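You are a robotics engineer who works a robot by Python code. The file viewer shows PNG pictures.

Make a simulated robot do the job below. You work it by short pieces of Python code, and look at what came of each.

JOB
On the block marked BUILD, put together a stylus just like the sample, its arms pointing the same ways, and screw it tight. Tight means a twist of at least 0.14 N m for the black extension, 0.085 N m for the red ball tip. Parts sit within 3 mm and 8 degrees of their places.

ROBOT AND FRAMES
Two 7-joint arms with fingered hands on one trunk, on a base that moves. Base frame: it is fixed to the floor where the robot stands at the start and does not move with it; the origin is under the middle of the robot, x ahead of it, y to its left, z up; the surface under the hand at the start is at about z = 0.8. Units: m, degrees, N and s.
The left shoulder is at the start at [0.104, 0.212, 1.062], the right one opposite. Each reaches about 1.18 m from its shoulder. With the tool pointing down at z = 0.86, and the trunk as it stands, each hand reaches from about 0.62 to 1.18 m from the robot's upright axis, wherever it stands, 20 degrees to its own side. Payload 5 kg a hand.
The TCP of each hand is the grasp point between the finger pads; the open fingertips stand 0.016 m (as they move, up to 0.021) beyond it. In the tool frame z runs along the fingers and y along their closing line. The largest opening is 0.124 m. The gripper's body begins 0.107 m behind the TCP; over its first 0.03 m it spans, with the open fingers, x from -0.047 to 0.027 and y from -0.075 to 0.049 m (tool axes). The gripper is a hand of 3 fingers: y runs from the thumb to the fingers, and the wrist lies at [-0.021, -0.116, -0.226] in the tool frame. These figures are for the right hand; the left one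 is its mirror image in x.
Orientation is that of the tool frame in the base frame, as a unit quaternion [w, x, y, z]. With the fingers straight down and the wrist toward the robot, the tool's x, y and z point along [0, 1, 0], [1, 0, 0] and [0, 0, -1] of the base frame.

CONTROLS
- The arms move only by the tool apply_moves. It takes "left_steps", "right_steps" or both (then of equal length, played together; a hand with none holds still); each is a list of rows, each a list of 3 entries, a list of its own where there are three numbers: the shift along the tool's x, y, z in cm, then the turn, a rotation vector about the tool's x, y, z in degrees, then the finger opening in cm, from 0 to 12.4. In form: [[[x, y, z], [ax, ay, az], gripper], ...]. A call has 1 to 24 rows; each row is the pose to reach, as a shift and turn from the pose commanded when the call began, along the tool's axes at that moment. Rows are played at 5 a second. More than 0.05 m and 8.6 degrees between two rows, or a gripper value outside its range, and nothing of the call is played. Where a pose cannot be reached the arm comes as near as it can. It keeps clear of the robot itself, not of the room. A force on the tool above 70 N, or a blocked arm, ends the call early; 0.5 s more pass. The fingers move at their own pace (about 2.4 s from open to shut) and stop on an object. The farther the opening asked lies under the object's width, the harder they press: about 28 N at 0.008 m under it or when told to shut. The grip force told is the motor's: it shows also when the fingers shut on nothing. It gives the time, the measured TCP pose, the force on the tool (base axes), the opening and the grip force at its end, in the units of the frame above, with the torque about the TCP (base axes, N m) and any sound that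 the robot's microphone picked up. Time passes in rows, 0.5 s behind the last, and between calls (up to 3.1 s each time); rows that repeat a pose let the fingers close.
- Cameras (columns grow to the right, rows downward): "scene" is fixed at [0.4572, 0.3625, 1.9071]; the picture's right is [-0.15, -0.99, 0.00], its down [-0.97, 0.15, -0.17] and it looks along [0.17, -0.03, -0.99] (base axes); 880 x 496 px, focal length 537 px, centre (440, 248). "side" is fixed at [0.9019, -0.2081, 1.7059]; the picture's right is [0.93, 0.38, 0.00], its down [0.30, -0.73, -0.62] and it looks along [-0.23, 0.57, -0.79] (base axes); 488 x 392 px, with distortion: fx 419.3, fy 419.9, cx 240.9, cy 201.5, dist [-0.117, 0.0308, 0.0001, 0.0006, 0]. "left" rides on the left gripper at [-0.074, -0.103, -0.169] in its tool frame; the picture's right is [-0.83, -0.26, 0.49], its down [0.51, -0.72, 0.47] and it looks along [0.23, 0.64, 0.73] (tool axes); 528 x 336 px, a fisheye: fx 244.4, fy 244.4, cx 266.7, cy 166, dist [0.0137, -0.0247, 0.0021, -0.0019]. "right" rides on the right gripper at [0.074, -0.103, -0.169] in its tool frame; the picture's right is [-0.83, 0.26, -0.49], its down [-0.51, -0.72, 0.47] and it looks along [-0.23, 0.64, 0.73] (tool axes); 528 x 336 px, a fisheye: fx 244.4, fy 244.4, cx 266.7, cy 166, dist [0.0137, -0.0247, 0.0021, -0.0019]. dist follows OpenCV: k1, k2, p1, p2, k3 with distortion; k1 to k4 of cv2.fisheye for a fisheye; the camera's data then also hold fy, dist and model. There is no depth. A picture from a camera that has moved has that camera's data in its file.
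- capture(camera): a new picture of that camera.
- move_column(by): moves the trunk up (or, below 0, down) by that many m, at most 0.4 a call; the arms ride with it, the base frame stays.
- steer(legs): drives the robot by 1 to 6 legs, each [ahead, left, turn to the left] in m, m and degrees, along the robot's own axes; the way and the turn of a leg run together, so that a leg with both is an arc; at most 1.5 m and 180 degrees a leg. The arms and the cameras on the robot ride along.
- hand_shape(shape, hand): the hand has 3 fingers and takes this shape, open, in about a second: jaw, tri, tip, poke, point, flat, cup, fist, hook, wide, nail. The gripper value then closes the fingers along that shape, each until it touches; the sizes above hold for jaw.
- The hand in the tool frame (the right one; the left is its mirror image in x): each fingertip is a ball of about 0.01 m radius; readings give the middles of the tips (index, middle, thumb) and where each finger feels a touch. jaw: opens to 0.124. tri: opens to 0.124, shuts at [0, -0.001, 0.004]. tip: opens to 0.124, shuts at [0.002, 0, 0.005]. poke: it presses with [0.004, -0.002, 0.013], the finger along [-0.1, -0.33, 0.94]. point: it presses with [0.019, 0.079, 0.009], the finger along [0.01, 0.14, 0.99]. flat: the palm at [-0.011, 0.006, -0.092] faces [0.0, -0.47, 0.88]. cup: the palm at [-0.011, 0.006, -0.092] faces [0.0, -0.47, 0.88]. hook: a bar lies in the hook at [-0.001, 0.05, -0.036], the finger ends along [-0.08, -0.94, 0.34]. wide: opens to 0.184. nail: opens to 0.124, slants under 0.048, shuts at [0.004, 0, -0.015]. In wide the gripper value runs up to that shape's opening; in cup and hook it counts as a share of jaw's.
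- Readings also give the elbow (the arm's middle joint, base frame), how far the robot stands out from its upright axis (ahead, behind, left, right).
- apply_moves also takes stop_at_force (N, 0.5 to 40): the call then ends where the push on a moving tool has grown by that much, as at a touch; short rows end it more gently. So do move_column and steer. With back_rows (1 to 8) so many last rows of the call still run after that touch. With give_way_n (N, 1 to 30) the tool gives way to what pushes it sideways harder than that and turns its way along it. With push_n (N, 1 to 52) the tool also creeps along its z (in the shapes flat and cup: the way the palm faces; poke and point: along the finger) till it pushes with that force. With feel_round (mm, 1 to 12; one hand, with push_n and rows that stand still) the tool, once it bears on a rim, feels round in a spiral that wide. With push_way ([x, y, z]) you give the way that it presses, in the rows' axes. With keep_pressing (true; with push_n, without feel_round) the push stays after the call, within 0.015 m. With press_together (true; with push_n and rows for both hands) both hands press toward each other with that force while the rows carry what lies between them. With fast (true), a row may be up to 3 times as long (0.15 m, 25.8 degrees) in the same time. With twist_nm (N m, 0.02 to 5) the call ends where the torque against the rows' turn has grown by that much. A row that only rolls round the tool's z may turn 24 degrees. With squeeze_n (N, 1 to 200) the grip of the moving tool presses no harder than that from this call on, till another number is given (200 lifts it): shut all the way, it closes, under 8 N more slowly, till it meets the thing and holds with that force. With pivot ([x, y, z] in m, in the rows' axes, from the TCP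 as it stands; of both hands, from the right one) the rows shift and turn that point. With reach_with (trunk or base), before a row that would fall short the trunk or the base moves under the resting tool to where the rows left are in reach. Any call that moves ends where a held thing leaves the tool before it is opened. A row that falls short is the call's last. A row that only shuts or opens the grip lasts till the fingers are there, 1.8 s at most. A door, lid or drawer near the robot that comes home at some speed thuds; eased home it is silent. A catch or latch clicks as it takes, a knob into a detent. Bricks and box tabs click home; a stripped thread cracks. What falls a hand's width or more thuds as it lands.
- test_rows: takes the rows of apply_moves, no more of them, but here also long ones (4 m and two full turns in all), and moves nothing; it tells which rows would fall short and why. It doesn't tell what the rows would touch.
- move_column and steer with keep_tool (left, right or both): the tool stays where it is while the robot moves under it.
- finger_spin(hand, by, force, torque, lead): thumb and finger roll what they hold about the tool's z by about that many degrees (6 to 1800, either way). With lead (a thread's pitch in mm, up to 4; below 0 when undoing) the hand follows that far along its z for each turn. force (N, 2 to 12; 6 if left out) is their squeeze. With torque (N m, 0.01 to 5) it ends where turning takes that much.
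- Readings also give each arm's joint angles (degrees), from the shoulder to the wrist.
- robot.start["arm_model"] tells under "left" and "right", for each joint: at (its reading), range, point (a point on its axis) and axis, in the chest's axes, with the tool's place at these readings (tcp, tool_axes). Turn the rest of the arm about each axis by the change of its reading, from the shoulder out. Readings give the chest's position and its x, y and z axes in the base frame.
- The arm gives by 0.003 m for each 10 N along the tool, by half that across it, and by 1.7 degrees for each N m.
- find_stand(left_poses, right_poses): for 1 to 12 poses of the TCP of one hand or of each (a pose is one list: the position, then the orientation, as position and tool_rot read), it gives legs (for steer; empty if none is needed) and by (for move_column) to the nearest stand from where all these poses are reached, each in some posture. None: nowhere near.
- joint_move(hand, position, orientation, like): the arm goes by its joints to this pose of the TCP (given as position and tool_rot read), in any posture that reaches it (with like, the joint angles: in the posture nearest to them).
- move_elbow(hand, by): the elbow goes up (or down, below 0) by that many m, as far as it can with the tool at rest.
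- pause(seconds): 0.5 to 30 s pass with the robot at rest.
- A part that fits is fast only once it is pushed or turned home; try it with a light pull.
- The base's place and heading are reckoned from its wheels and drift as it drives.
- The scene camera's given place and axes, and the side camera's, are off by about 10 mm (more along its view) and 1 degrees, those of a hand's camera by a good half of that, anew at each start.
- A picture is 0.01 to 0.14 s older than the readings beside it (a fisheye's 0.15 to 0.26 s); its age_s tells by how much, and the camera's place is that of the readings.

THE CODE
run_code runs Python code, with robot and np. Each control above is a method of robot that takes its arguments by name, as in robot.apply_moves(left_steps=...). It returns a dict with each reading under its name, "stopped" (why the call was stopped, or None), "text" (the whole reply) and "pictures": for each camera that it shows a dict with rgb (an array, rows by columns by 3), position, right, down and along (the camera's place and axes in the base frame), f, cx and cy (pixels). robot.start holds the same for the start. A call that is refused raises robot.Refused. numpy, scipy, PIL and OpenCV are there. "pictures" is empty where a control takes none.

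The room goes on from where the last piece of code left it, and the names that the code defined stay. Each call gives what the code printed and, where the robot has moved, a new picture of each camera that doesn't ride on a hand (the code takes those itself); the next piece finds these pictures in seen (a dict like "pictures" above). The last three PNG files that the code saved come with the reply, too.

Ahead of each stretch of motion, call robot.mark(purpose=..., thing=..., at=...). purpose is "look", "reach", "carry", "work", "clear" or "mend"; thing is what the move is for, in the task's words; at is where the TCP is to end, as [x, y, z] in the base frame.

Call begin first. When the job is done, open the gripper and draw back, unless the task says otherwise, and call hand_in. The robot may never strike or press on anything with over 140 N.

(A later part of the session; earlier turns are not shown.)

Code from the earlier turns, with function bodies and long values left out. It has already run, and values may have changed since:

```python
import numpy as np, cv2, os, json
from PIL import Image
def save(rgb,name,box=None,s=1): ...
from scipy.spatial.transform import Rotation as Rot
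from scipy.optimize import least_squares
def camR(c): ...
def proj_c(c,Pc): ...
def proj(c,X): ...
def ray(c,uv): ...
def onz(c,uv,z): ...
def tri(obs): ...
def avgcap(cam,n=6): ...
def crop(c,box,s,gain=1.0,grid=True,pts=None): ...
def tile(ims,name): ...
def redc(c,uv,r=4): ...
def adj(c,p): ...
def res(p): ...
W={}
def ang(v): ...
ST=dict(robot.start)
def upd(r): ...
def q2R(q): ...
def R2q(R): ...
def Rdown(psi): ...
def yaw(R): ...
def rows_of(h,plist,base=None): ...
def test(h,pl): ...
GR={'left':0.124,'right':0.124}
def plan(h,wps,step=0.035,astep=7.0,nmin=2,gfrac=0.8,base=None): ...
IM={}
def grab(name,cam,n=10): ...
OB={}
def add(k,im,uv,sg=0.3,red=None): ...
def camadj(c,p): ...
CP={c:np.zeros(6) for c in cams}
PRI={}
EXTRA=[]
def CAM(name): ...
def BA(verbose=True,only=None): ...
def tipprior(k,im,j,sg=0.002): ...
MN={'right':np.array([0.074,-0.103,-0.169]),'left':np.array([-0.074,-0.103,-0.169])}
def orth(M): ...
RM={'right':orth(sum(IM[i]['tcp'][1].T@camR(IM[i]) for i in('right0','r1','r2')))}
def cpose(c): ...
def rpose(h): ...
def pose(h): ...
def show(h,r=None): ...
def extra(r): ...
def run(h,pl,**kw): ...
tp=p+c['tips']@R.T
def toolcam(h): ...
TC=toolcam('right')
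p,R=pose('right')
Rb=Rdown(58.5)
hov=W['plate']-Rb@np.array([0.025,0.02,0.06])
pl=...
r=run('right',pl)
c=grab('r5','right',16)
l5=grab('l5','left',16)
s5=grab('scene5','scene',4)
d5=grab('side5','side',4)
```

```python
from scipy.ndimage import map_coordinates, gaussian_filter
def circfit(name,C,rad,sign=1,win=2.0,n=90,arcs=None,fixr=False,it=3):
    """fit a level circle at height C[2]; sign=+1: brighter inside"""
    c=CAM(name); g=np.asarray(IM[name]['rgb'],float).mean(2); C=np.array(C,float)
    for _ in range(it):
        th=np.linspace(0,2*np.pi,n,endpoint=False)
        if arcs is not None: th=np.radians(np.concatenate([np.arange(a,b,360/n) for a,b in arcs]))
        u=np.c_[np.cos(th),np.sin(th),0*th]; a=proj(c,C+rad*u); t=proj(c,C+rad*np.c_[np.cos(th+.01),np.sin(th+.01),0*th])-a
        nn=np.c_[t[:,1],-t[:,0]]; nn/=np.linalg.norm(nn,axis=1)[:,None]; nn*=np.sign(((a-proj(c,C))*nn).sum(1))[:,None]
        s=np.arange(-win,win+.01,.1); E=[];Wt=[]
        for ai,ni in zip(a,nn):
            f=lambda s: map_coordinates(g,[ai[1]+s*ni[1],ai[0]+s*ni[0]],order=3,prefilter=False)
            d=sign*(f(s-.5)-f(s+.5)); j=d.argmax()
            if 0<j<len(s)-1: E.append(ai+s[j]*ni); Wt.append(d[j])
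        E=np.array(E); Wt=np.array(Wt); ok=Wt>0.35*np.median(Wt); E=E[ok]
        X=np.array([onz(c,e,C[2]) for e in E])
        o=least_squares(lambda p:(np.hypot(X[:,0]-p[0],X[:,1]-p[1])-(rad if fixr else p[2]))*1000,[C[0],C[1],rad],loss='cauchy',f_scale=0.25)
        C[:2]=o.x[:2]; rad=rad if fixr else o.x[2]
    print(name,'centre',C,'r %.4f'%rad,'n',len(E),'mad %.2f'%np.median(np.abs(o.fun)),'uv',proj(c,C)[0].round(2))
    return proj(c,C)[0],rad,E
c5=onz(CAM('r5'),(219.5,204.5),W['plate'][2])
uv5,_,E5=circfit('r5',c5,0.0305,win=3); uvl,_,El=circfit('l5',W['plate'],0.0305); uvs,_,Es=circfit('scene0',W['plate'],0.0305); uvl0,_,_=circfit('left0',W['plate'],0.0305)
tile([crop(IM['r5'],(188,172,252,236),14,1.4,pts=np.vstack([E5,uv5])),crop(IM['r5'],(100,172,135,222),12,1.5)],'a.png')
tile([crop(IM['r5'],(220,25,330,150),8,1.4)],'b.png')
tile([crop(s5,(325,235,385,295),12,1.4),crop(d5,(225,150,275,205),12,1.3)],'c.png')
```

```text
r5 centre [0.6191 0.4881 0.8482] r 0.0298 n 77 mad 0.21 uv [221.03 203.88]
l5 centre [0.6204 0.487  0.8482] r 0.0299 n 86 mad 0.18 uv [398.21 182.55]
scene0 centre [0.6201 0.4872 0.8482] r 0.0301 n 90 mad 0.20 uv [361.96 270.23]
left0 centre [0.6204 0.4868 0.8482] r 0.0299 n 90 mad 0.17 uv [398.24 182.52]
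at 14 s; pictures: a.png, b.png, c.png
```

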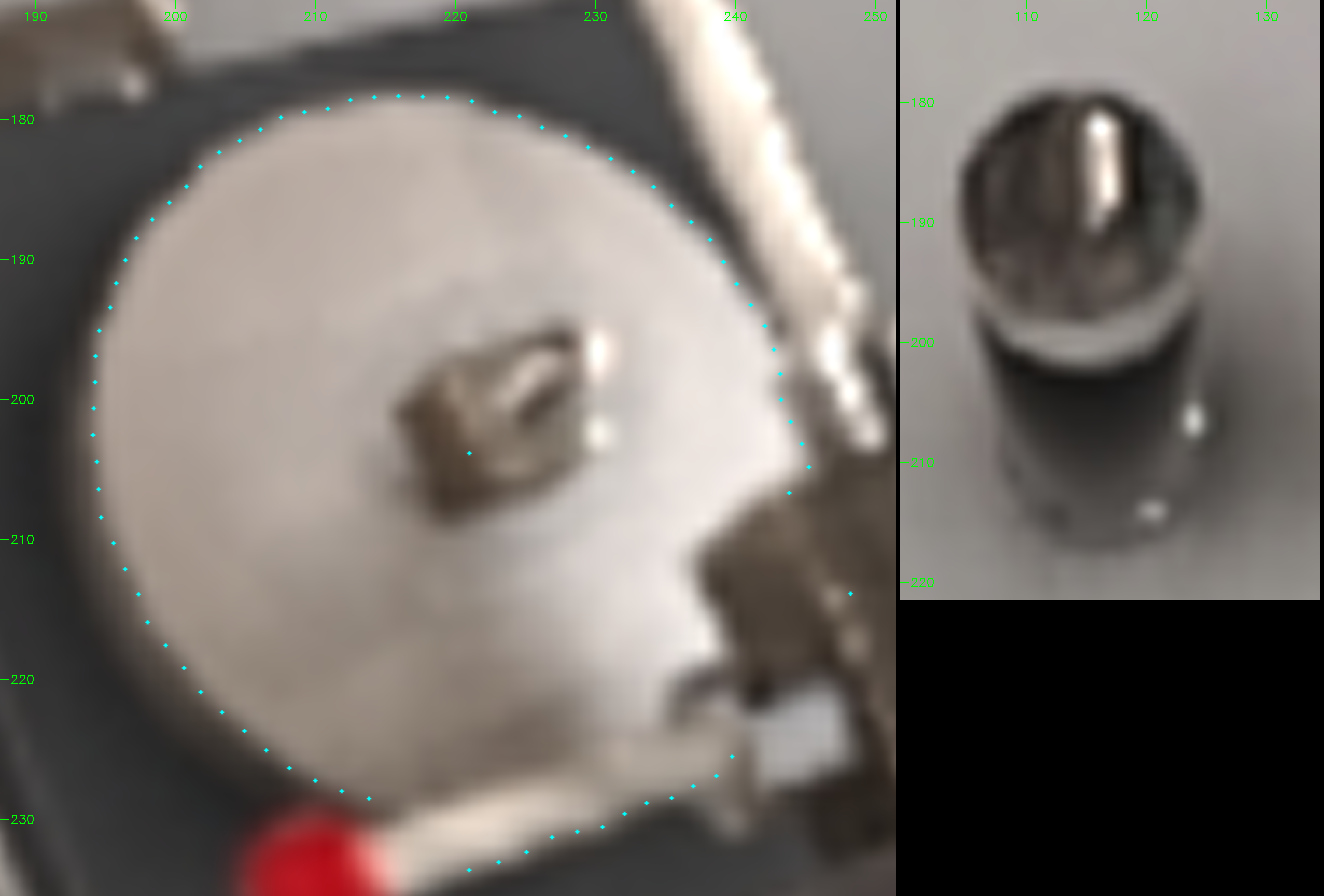

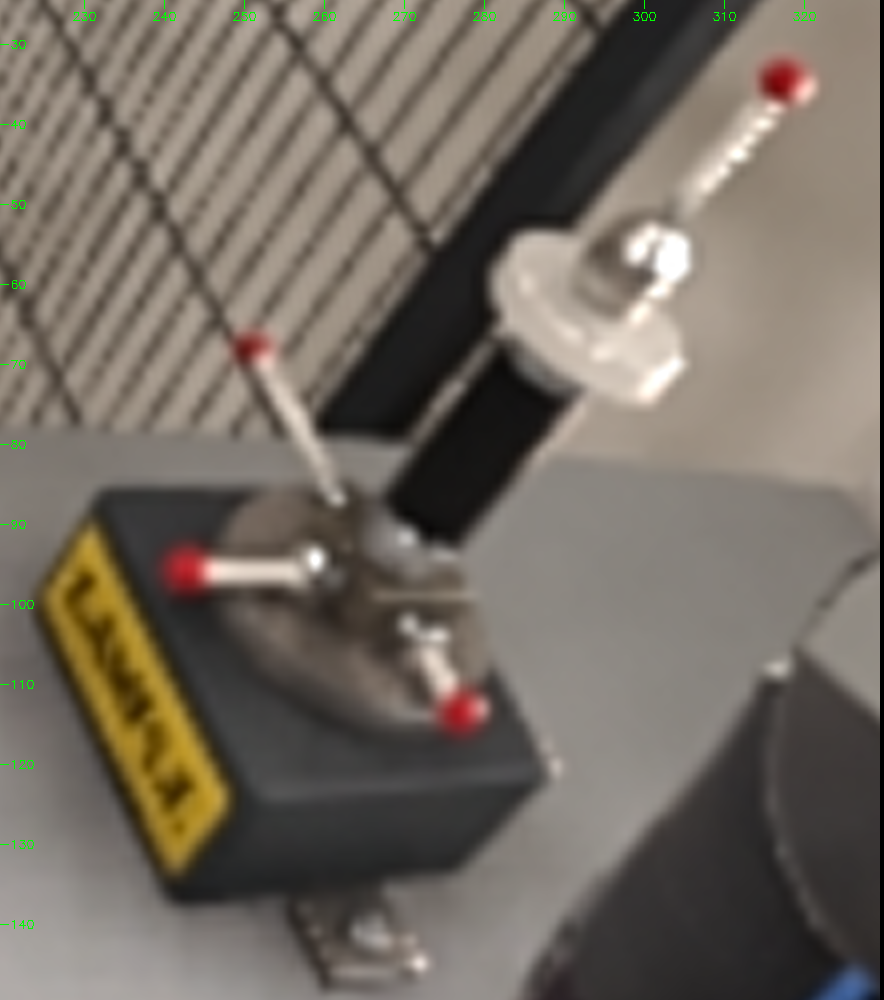

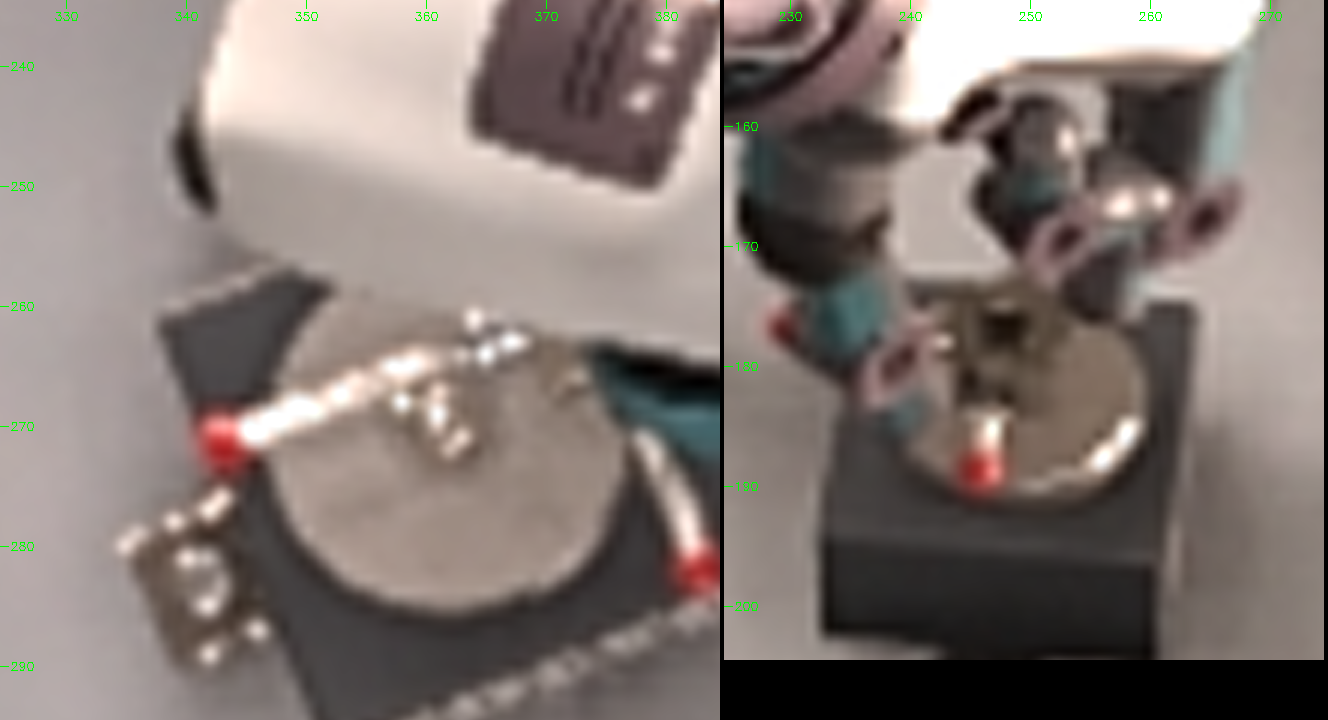

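```python
uv5,_,E5=circfit('r5',c5,0.030,win=3,arcs=[(60,225)],fixr=False)
uv5,_,E5=circfit('r5',c5,0.030,win=3,arcs=[(40,225)],fixr=True)
add('plate','r5',uv5,0.25); add('plate','l5',uvl,0.2); add('plate','left0',uvl0,0.2); add('plate','scene0',uvs,0.2)
add('saT','r5',(317.4,34.6),0.5); add('saL','r5',(251.2,68.0),red=3.5); add('saM','r5',(242.6,95.7),red=4); add('saS','r5',(277.0,113.2),red=4)
add('blkB','r5',(322.4,306.8),0.6); add('extT','r5',(114.7,188.7),0.5)
add('hL5','r5',(229.6,155.8),red=5.5); add('hM5','r5',(210.0,234.8),red=7); add('hH5','r5',(261.7,215.3),0.4)
add('hL5','l5',(382.3,181.8),red=3.5); add('hM5','l5',(431.0,172.1),red=3.5); add('hS5','l5',(421.9,139.4),0.4); add('hH5','l5',(408.7,152.2),0.4)
add('hL5','scene5',(342.9,271.3),red=3.2); add('hM5','scene5',(382.6,282.1),red=3.2)
add('hS5','side5',(245.7,188.5),red=3)
def rigid(a,b):
    return lambda D: np.array([np.linalg.norm(D[a[i]]-D[a[j]])-np.linalg.norm(D[b[i]]-D[b[j]]) for i in range(len(a)) for j in range(i)])/0.00015
EXTRA.append(rigid(['stL','stM','stS','stH'],['hL5','hM5','hS5','hH5']))
BA(only=['plate','studT','hL5','hM5','hS5','hH5','saL','saM','saS','saT','extT','extS','tipB','blkB','disc'])
def starpose(L,M,S):
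    ex=(L-S)/np.linalg.norm(L-S); ctr=S+ex*((M-S)@ex); ey=(M-ctr)/np.linalg.norm(M-ctr); return ctr,np.array([ex,ey,np.cross(ex,ey)]).T
c0,R0=starpose(W['stL'],W['stM'],W['stS']); print('on table: hole top in star frame',R0.T@(W['stH']-c0),[R0.T@(W[k]-c0) for k in('stL','stM','stS')])
ch,Rh=starpose(W['hL5'],W['hM5'],W['hS5']); print('held',ch,ang(Rh[:,0]),'axis tilt',np.degrees(Rh[:2,2]))
cs,Rs=starpose(W['saL'],W['saM'],W['saS']); print('sample',cs,ang(Rs[:,0]),[Rs.T@(W[k]-cs) for k in('saL','saM','saS','saT','saD')])
p,R=pose('right'); print('star in tool',R.T@(ch-p))
```

```text
r5 centre [0.6192 0.4881 0.8482] r 0.0299 n 42 mad 0.12 uv [221.04 203.81]
r5 centre [0.6193 0.488  0.8482] r 0.0300 n 47 mad 0.13 uv [221.19 203.93]
scene [-8.3  3.9 -5.5] [ 0.47  0.76 -0.87] sd [3.7 4.3 2.1]
side [-2.7  0.5  0.7] [ 0.42 -0.94  0.05] sd [4.1 4.6 2.3]
left [ 3.8 -4.8 -2.6] [-0.1  -0.58 -0.35] sd [1.6 1.8 1.6]
right [2.2 0.9 3.9] [-0.46  1.28  0.1 ] sd [1.2 1.1 1.1]
tipB [0.7393 0.2921 0.8563] sd [0.8 0.8 0.9] {}
blkB [0.7238 0.3504 0.8459] sd [0.8 0.9 1. ] {'r5': [0.4, -1.1]}
disc [0.9077 0.705  0.8084] sd [1.5 1.4 1.9] {'r1': [0.7, -0.1]}
saT [0.7184 0.6588 0.9851] sd [1.2 1.2 1.4] {}
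saM [0.6725 0.647  0.8576] sd [1.1 1.2 1.4] {'r5': [-0.4, -0.1]}
saS [0.7273 0.6252 0.8576] sd [1.1 1.2 1.4] {}
saL [0.7017 0.7203 0.8576] sd [1.2 1.4 1.4] {}
plate [0.6194 0.488  0.849 ] sd [0.9 0.9 1.3] {}
extT [0.5095 0.4993 0.8588] sd [1.  1.2 1.9] {'scene0': [-0.6, 0.0]}
studT [0.6189 0.4877 0.8697] sd [1.1 1.2 1.6] {'scene0': [-0.5, 0.4], 'left0': [0.4, -0.2]}
extS [0.5104 0.4994 0.8724] sd [1.2 1.2 2.4] {'side0': [0.4, 0.1]}
hL5 [0.6138 0.5184 0.8981] sd [1.  0.9 1.2] {}
hM5 [0.584  0.4455 0.898 ] sd [1.  0.9 1.6] {}
hH5 [0.6297 0.4571 0.9051] sd [0.9 0.9 1.2] {}
hS5 [0.6384 0.4229 0.9   ] sd [0.9 0.9 1.4] {}
cost 38.307047934325674 159
on table: hole top in star frame [-0.0003 -0.0004  0.0053] [array([ 0.0632,  0.    , -0.    ]), array([ 0.   ,  0.047, -0.   ]), array([-0.0355, -0.    , -0.    ])]
held [0.6295 0.4573 0.8993] 104.44058337702191 axis tilt [-1.7718  0.6537]
sample [0.7181 0.6593 0.8576] 105.04388747143484 [array([ 0.0632, -0.    , -0.    ]), array([0.    , 0.0473, 0.    ]), array([-0.0353, -0.    , -0.    ]), array([-0.0006, -0.0002,  0.1276]), array([ 0.    , -0.0002,  0.0728])]
star in tool [ 0.0011 -0.      0.0104]
at 14 s; pictures: none, as the robot has not moved
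```

```python
def goal(h,ch,Rh,cg,yawg,ktilt=0.5):
    """tool pose that puts held frame (ch,Rh) at cg with heading yawg"""
    p,R=pose(h); z=Rh[:,2]*np.sign(Rh[2,2]); ax=np.cross(z,[0,0,1.])
    dR=Rot.from_rotvec([0,0,np.radians(yawg-ang(Rh[:,0]))]).as_matrix()@Rot.from_rotvec(ax*ktilt).as_matrix()
    return np.array(cg)+dR@(p-ch),dR@R
cg=np.r_[W['plate'][:2]+[-0.0001,0],0.879]
pg,Rg=goal('right',ch,Rh,cg,105.0,0.5); print(pg,yaw(Rg))
p,R=pose('right')
pl=plan('right',[((p+pg)/2+[0,0,0.004],Rg,0),(pg,Rg,0)],step=0.012); print(len(pl))
r=run('right',pl)
c=grab('r6','right',16); l6=grab('l6','left',16); s6=grab('scene6','scene',4); d6=grab('side6','side',4)
tile([crop(c,(195,140,305,265),7,1.4,pts=proj(CAM('r6'),np.vstack([W['plate'],W['studT']]))),crop(l6,(355,140,440,225),9,1.8,pts=proj(CAM('l6'),np.vstack([W['plate'],W['studT']])))],'a.png')
tile([crop(s6,(320,240,385,305),10,1.4),crop(d6,(220,150,275,205),12,1.3)],'c.png')
```

```text
[0.6204 0.4874 0.8893] 58.971314092717
5
right t 15.0 p [0.6208 0.4886 0.8877] read-cam [0.4 0.2 1.2] yaw 59.09 tilt [-0.97  0.31] F [0.2, 0.0, -0.3] M [-0.01, 0.01, 0.01] w 0.0344 gf 4.5 stopped None
  tips [[0.0009, 0.025, 0.0052], [-0.0129, -0.0028, -0.0682], [0.0013, -0.0279, 0.0032]] joints [132.0, -13.6, -87.6, 77.8, 73.2, -61.3, 37.8]
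  > right_touch: [[0.0034, 0.0191, 0.005], -, [0.0024, -0.0185, 0.0033]]
at 15 s; pictures: scene, side, a.png, c.png
```

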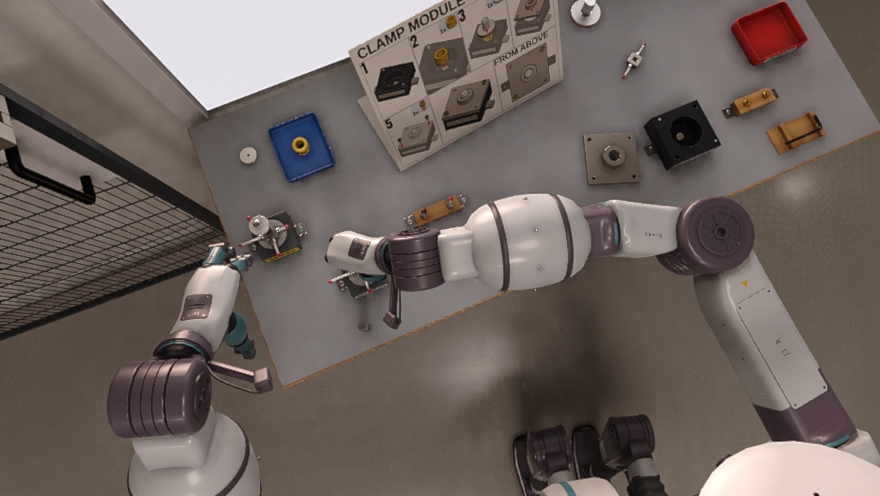

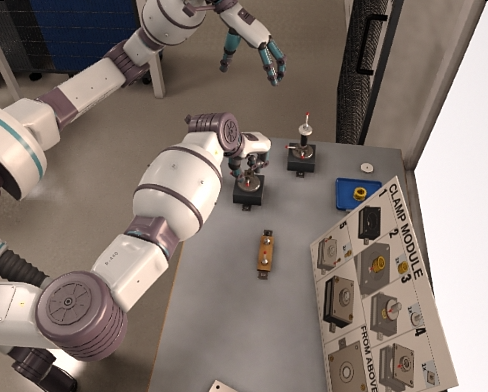

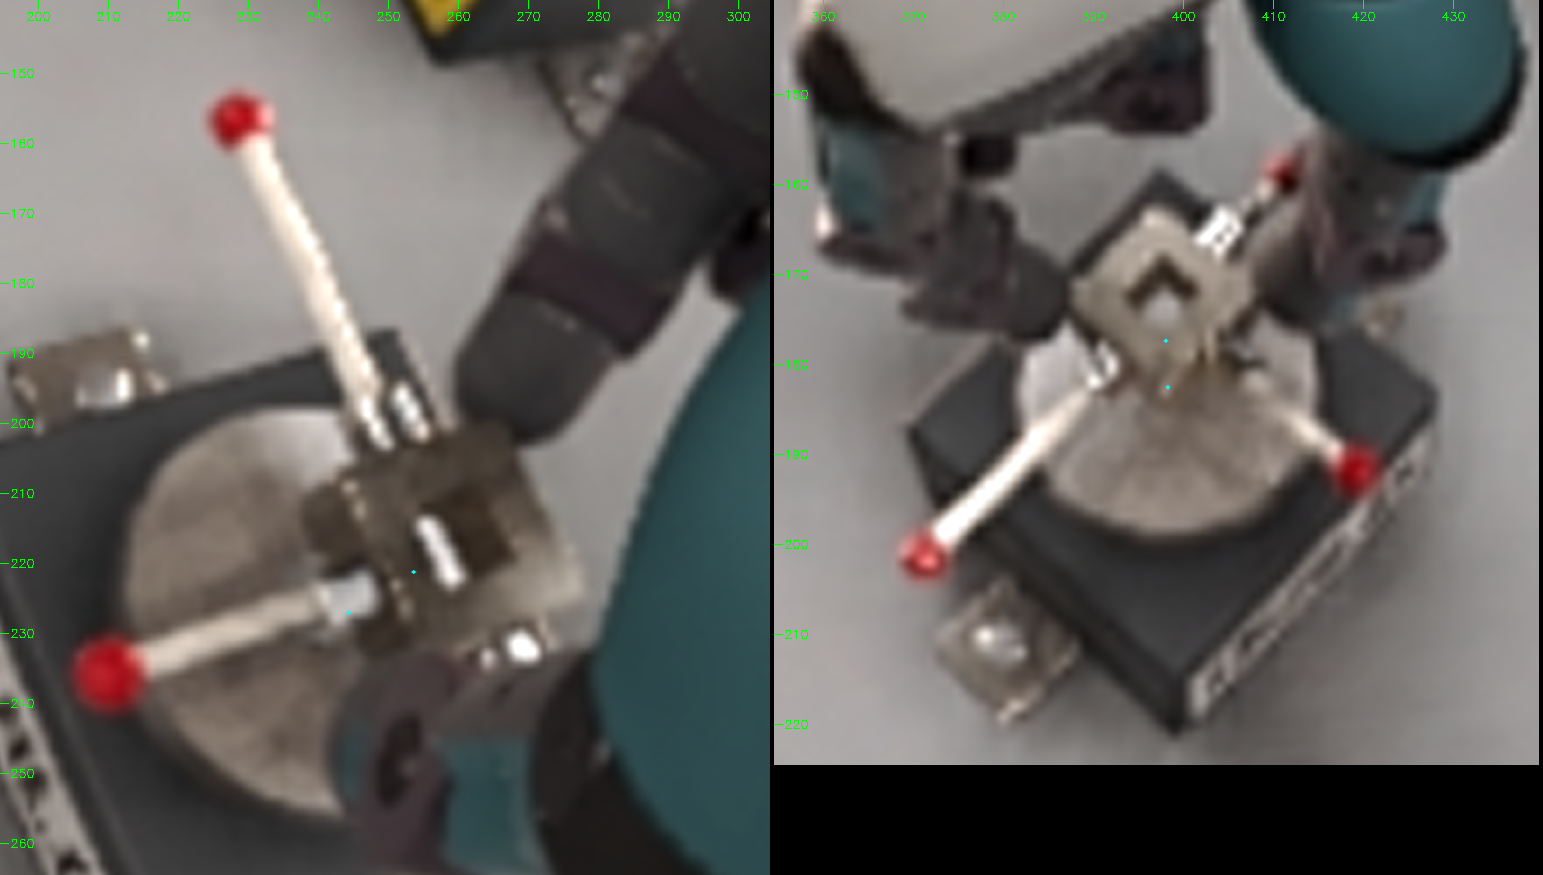

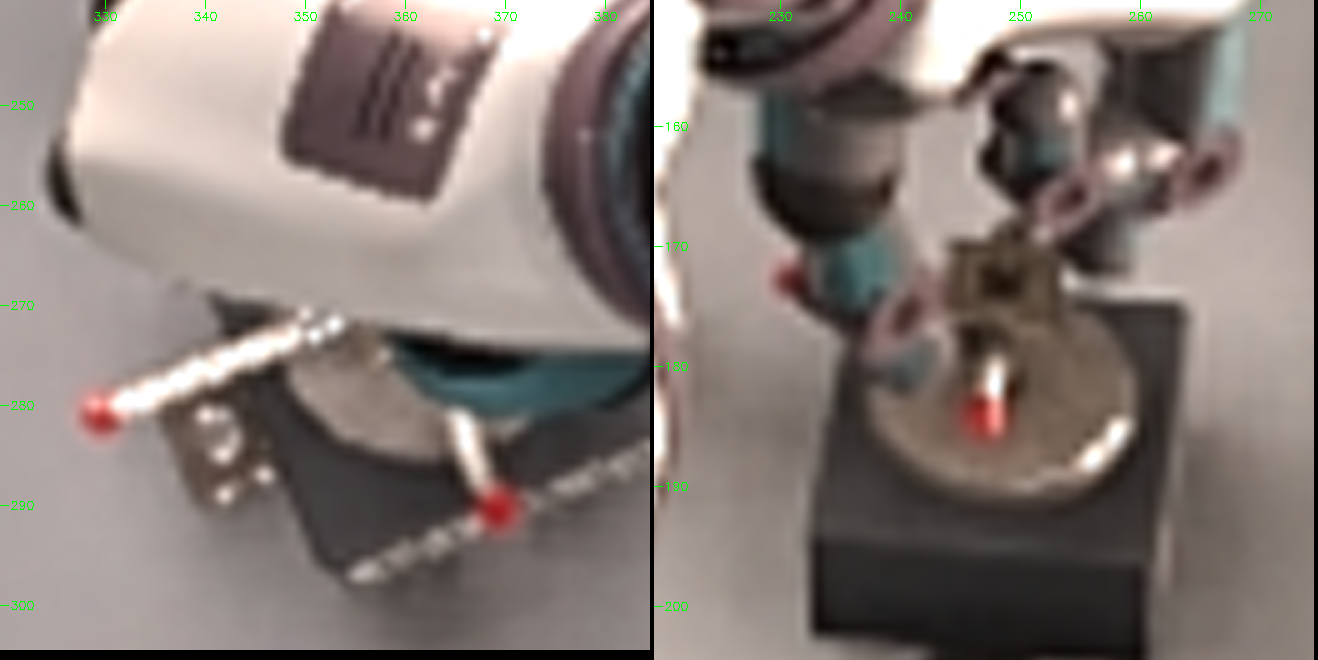

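```python
add('hL6','r6',(228.9,156.6),red=5.5); add('hM6','r6',(210.1,235.8),red=7); add('hH6','r6',(261.4,216.0),0.6)
add('hL6','l6',(371.2,201.5),red=3.5); add('hM6','l6',(419.3,191.7),red=3.5); add('hS6','l6',(410.9,158.6),0.4); add('hH6','l6',(397.6,171.7),0.4)
add('hL6','scene6',(329.6,281.0),red=3.2); add('hM6','scene6',(369.2,290.3),red=3.2); add('hS6','side6',(247.2,184.2),red=3)
uv,_,_=circfit('r6',W['plate'],0.030,win=2.5,arcs=[(95,175),(205,240)],fixr=True); add('plate','r6',uv,0.3)
for k,rr in(('saM',4),('saS',4),('saL',3.5),('saT',4)):
    u=proj(CAM('r6'),W[k])[0]
    if u[1]>8: add(k,'r6',u,0.35,red=rr)
EXTRA.append(rigid(['stL','stM','stS','stH'],['hL6','hM6','hS6','hH6']))
BA(only=['plate','studT','hL6','hM6','hS6','hH6'])
ch,Rh=starpose(W['hL6'],W['hM6'],W['hS6']); print('held',ch,ang(Rh[:,0]),'axis tilt',np.degrees(Rh[:2,2]),'off',(ch-W['plate'])*1000)
p,R=pose('right'); print('star in tool',R.T@(ch-p))
print('block',ang(W['bFL']-W['bFR']),'sample',ang(W['saL']-W['saS']))
```

```text
r6 centre [0.6176 0.4894 0.849 ] r 0.0300 n 29 mad 0.23 uv [242.42 225.79]
scene [-9.9  3.7 -7.7] [ 0.42  0.82 -0.96] sd [3.6 4.3 1.9]
side [-1.5 -1.2 -0.4] [ 0.35 -1.03  0.06] sd [4.  4.5 2.2]
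left [ 2.6 -2.7 -3. ] [-0.1  -0.52 -0.47] sd [1.5 1.7 1.5]
right [ 2.  -0.1  3. ] [-0.58  1.28  0.05] sd [1.1 1.1 1.1]
plate [0.6185 0.4891 0.8482] sd [0.9 0.8 1.2] {'r6': [-0.0, 0.5]}
studT [0.618  0.4887 0.869 ] sd [1.2 1.2 1.6] {'scene0': [-0.5, 0.4], 'left0': [0.4, -0.2]}
hL6 [0.6023 0.5491 0.8778] sd [1.  0.9 1.3] {}
hM6 [0.5734 0.4756 0.8794] sd [1.  0.9 1.7] {}
hH6 [0.6194 0.4879 0.8848] sd [1.  0.9 1.3] {}
hS6 [0.6285 0.4538 0.8799] sd [1.  0.9 1.4] {'l6': [0.5, 0.2]}
cost 53.28707137538895 183
held [0.619  0.4882 0.8791] 105.38596677072337 axis tilt [-0.0822  1.2644] off [ 0.5439 -0.8993 30.9052]
star in tool [ 0.0012 -0.0012  0.0086]
block 105.21467925112846 sample 105.13877661751177
at 15 s; pictures: none, as the robot has not moved
```

```python
cg=np.r_[W['plate'][:2]+[0.0001,-0.0002],ch[2]]
pg,Rg=goal('right',ch,Rh,cg,105.1,0.6)
robot.mark(purpose='work',thing='three-arm star',at=[float(pg[0]),float(pg[1]),0.863])
pl=[(pg-[0,0,d],Rg,0) for d in(0.002,0.005,0.008,0.010,0.012,0.014,0.016,0.018,0.020,0.022,0.024,0.026,0.0275)]
r=run('right',pl,stop_at_force=3)
c=grab('r7','right',16); l7=grab('l7','left',16); s7=grab('scene7','scene',4); d7=grab('side7','side',4)
tile([crop(c,(195,140,305,265),7,1.4,pts=proj(CAM('r7'),np.vstack([W['plate'],W['studT']]))),crop(l7,(355,140,440,225),9,1.8,pts=proj(CAM('l7'),np.vstack([W['plate'],W['studT']])))],'a.png')
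```

```text
right t 18.0 p [0.6212 0.4869 0.8666] read-cam [-0.   2.6  0.8] yaw 58.72 tilt [-0.81  1.08] F [1.5, 0.3, 0.7] M [-0.01, 0.03, 0.01] w 0.0315 gf 7.6 stopped stopped in row 13 (right hand): the force on the tool changed by as much as was asked; the commanded pose now lies on the row's line, as far along as the tool got
  tips [[0.0007, 0.0248, 0.0054], [-0.0132, -0.0032, -0.0697], [0.0001, -0.0271, 0.0034]] joints [129.8, -13.1, -89.0, 78.8, 70.6, -59.5, 39.4]
  > right_touch: [[0.0025, 0.0182, 0.0057], -, [0.002, -0.0176, 0.0037]]
  > stopped in row 13 (right hand): the force on the tool changed by as much as was asked; the commanded pose now lies on the row's line, as far along as the tool got
at 18 s; pictures: scene, side, a.png
```

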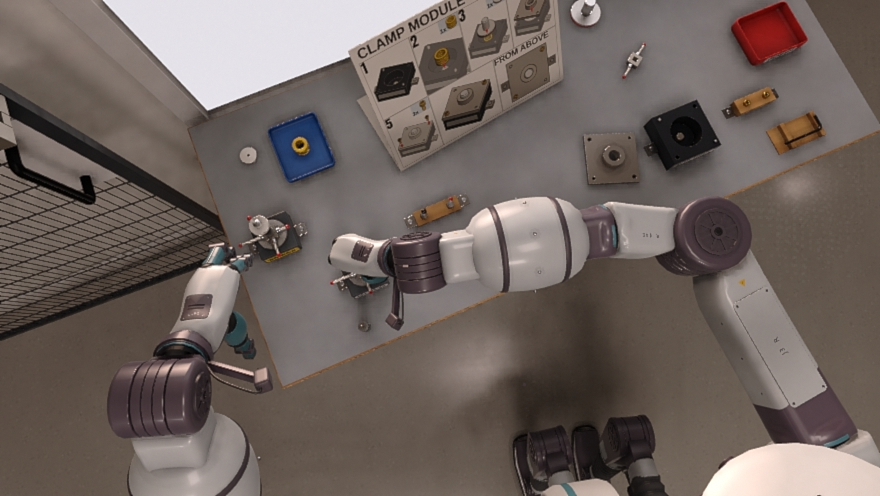

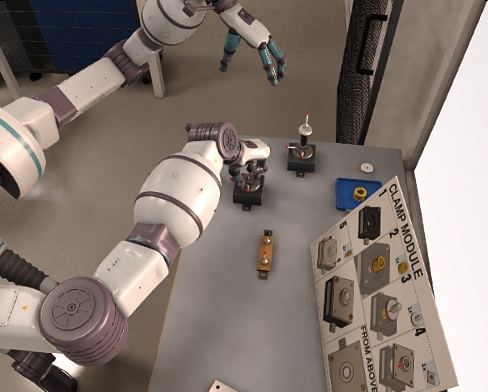

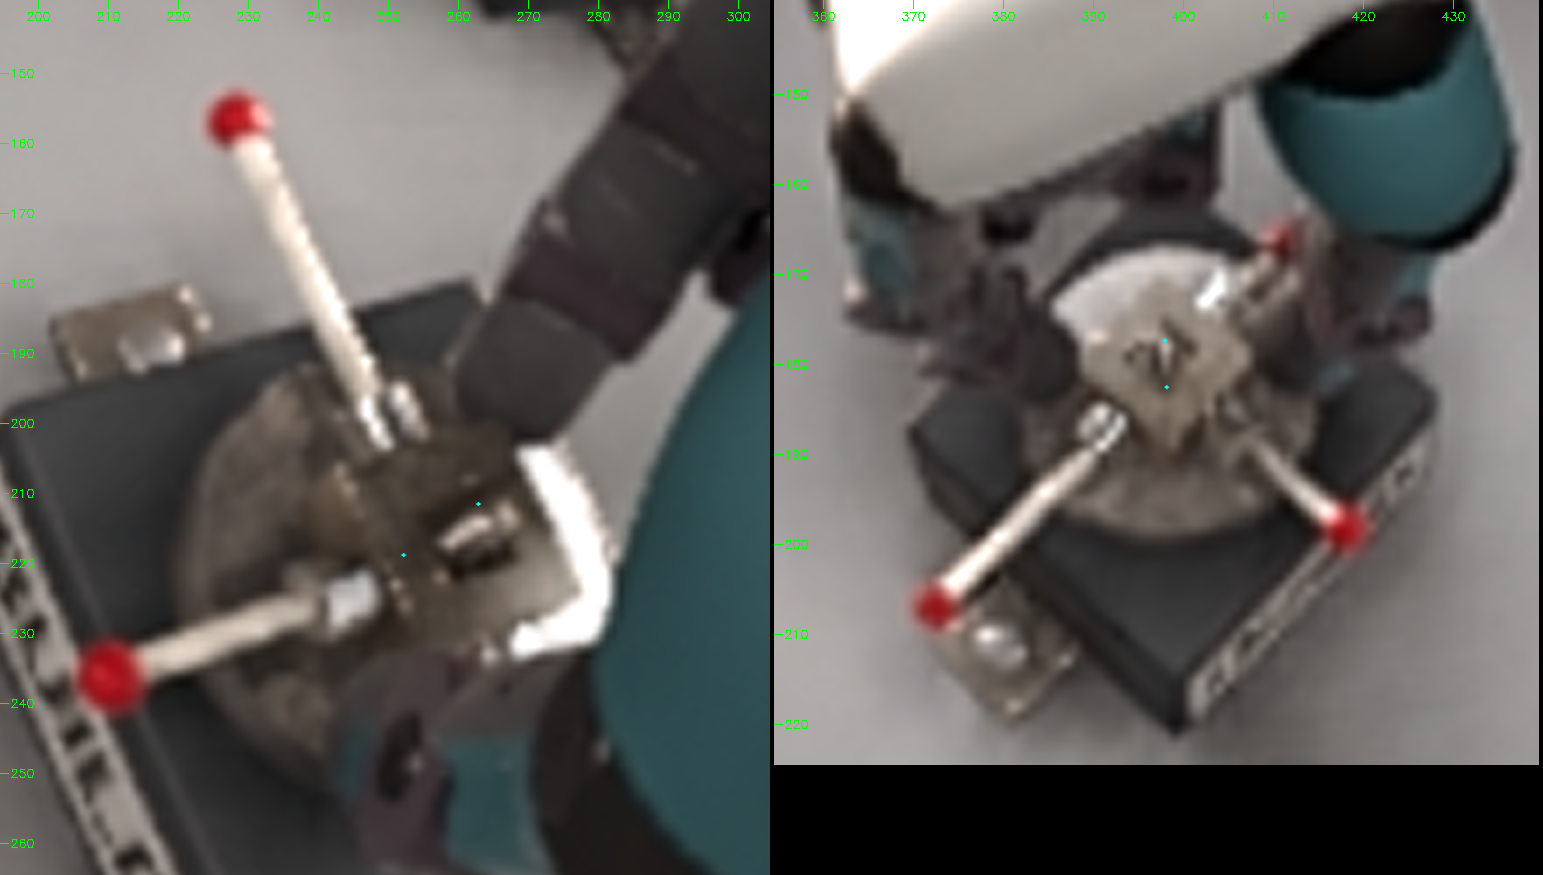

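```python
def auto(k,im,guess,rr,sg=0.3):
    u=proj(CAM(im),guess)[0]; add(k,im,u,sg,red=rr); return OB[k][im][0]-u
add('hL7','r7',(228.7,156.7),red=5.5); add('hM7','r7',(210.5,236.2),red=7)
add('hL7','l7',(372.4,207.1),red=3.5); add('hM7','l7',(418.1,198.2),red=3.5); add('hS7','l7',(410.7,166.0),0.6)
print(auto('hL7','scene7',W['hL6']-[0,0,0.024],3.2),auto('hM7','scene7',W['hM6']-[0,0,0.024],3.2),auto('hS7','side7',W['hS6']-[0,0,0.024],3))
for k in('hL7','hM7','hS7'):
    print(k,tri([(CAM(i),o[0]) for i,o in OB[k].items()]),tri([(CAM(i),o[0]) for i,o in OB[k].items() if i!='r7']))
print(W['plate'],W['saL'])
tile([crop(s7,(320,240,385,305),10,1.4),crop(d7,(220,150,275,205),12,1.3)],'c.png')
```

```text
[-0.6977  0.2152] [-0.4567  0.4785] [ 0.0925 -0.4602]
hL7 (array([0.6022, 0.5499, 0.8547]), [[-1.1, -0.3], [-0.2, -0.4], [0.2, -0.2]]) (array([0.6017, 0.5502, 0.8546]), [[-0.2, -0.1], [0.1, 0.1]])
hM7 (array([0.5733, 0.476 , 0.8544]), [[-1.3, -1.0], [0.0, -0.2], [0.3, -0.4]]) (array([0.5725, 0.4765, 0.8561]), [[0.0, 0.0], [-0.0, -0.0]])
hS7 (array([0.6285, 0.455 , 0.8567]), [[0.1, 0.0], [0.1, -0.0]]) (array([0.6285, 0.455 , 0.8567]), [[0.1, 0.0], [0.1, -0.0]])
[0.6185 0.4891 0.8482] [0.7007 0.7219 0.8564]
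at 18 s; pictures: c.png
```

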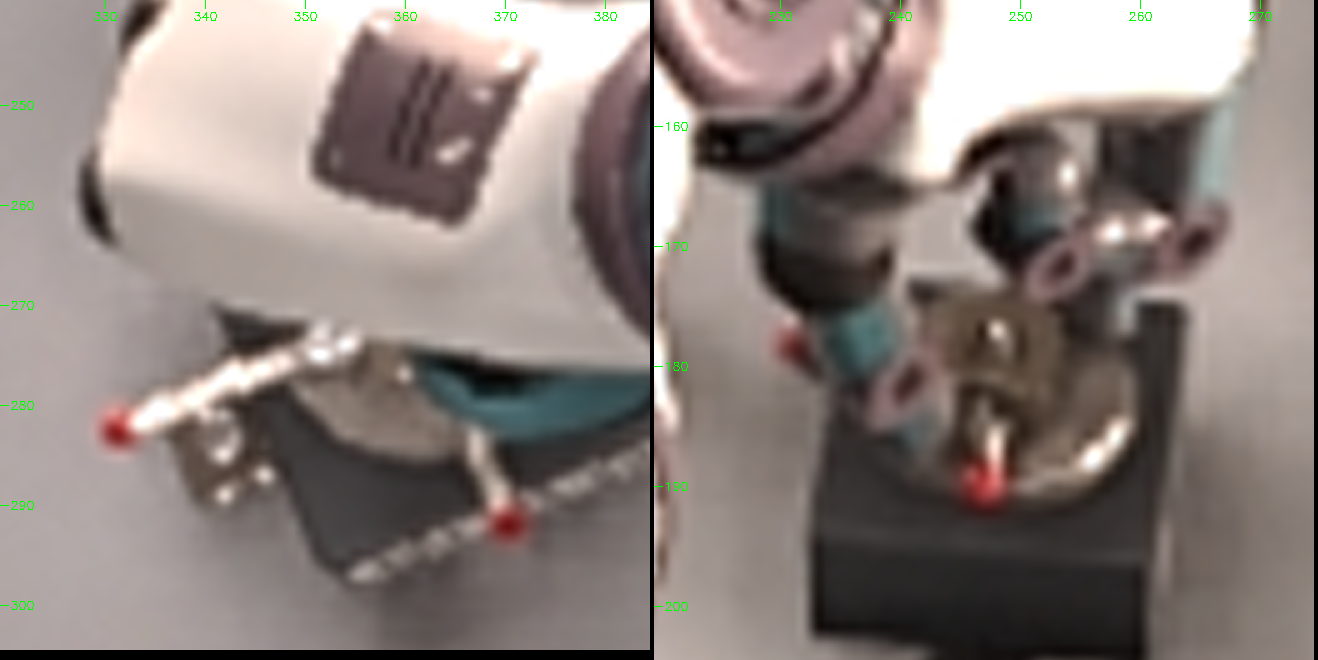

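```python
def campose(h):
    c=dict(robot.capture(camera=h)['pictures'][h]); c['cam']=h; return cpose(c)
def pose(h):
    a,Ra=campose(h); b,Rb=rpose(h); return (a+b)/2,Ra
def show(h,r=None):
    p,R=pose(h); pr,_=rpose(h)
    print(h,'t',ST['clock'],'p',p,'read-cam',((pr-p)*2000).round(1),'yaw %.2f'%yaw(R),'tilt',np.degrees(R[:2,2]).round(2),'F',ST[h+'_ft_force'],'M',ST[h+'_moment'],'w',ST[h+'_gripper_width'],'gf',ST[h+'_finger_force'],'stopped',ST['stopped'])
    print('  tips',ST[h+'_fingertips'],'joints',ST[h+'_joint angles'],'elbow',ST[h+'_elbow'])
p,R=pose('right')
tgt=np.array([0.7393,0.2925,0.90])
robot.mark(purpose='clear',thing='three-arm star',at=tgt.tolist())
GR['right']=0.048
pl=[(p,R,0.048)]+plan('right',[(p+[0,0,0.03],R,0.048),(p+[0.02,-0.035,0.062],Rdown(60),0.046),(tgt+[-0.02,0.035,0.022],Rdown(60),0.042),(tgt,Rdown(60),0.040)],step=0.028); print(len(pl))
r=run('right',pl)
c=grab('r8','right',16); l8=grab('l8','left',16); s8=grab('scene8','scene',4); d8=grab('side8','side',4)
Image.fromarray(crop(c,(0,0,528,336),2.5,1.3)).save('b.png')
tile([crop(c,(205,160,305,270),8,1.4),crop(l8,(355,140,440,255),7,1.8)],'a.png')
```

```text
14
right t 22.3 p [0.7397 0.2926 0.8994] read-cam [-1.4  1.4 -1.7] yaw 60.07 tilt [-0.09  0.1 ] F [-0.5, -0.2, -0.1] M [-0.02, 0.0, -0.02] w 0.0408 gf 0.1 stopped None
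  tips [[0.0011, 0.0305, 0.0054], [-0.0132, -0.0042, -0.0559], [0.0, -0.0305, 0.0045]] joints [131.6, 8.2, -87.9, 87.0, 80.9, -58.2, 22.5] elbow [0.5834, -0.2458, 1.0955]
at 22 s; pictures: scene, side, b.png, a.png
```

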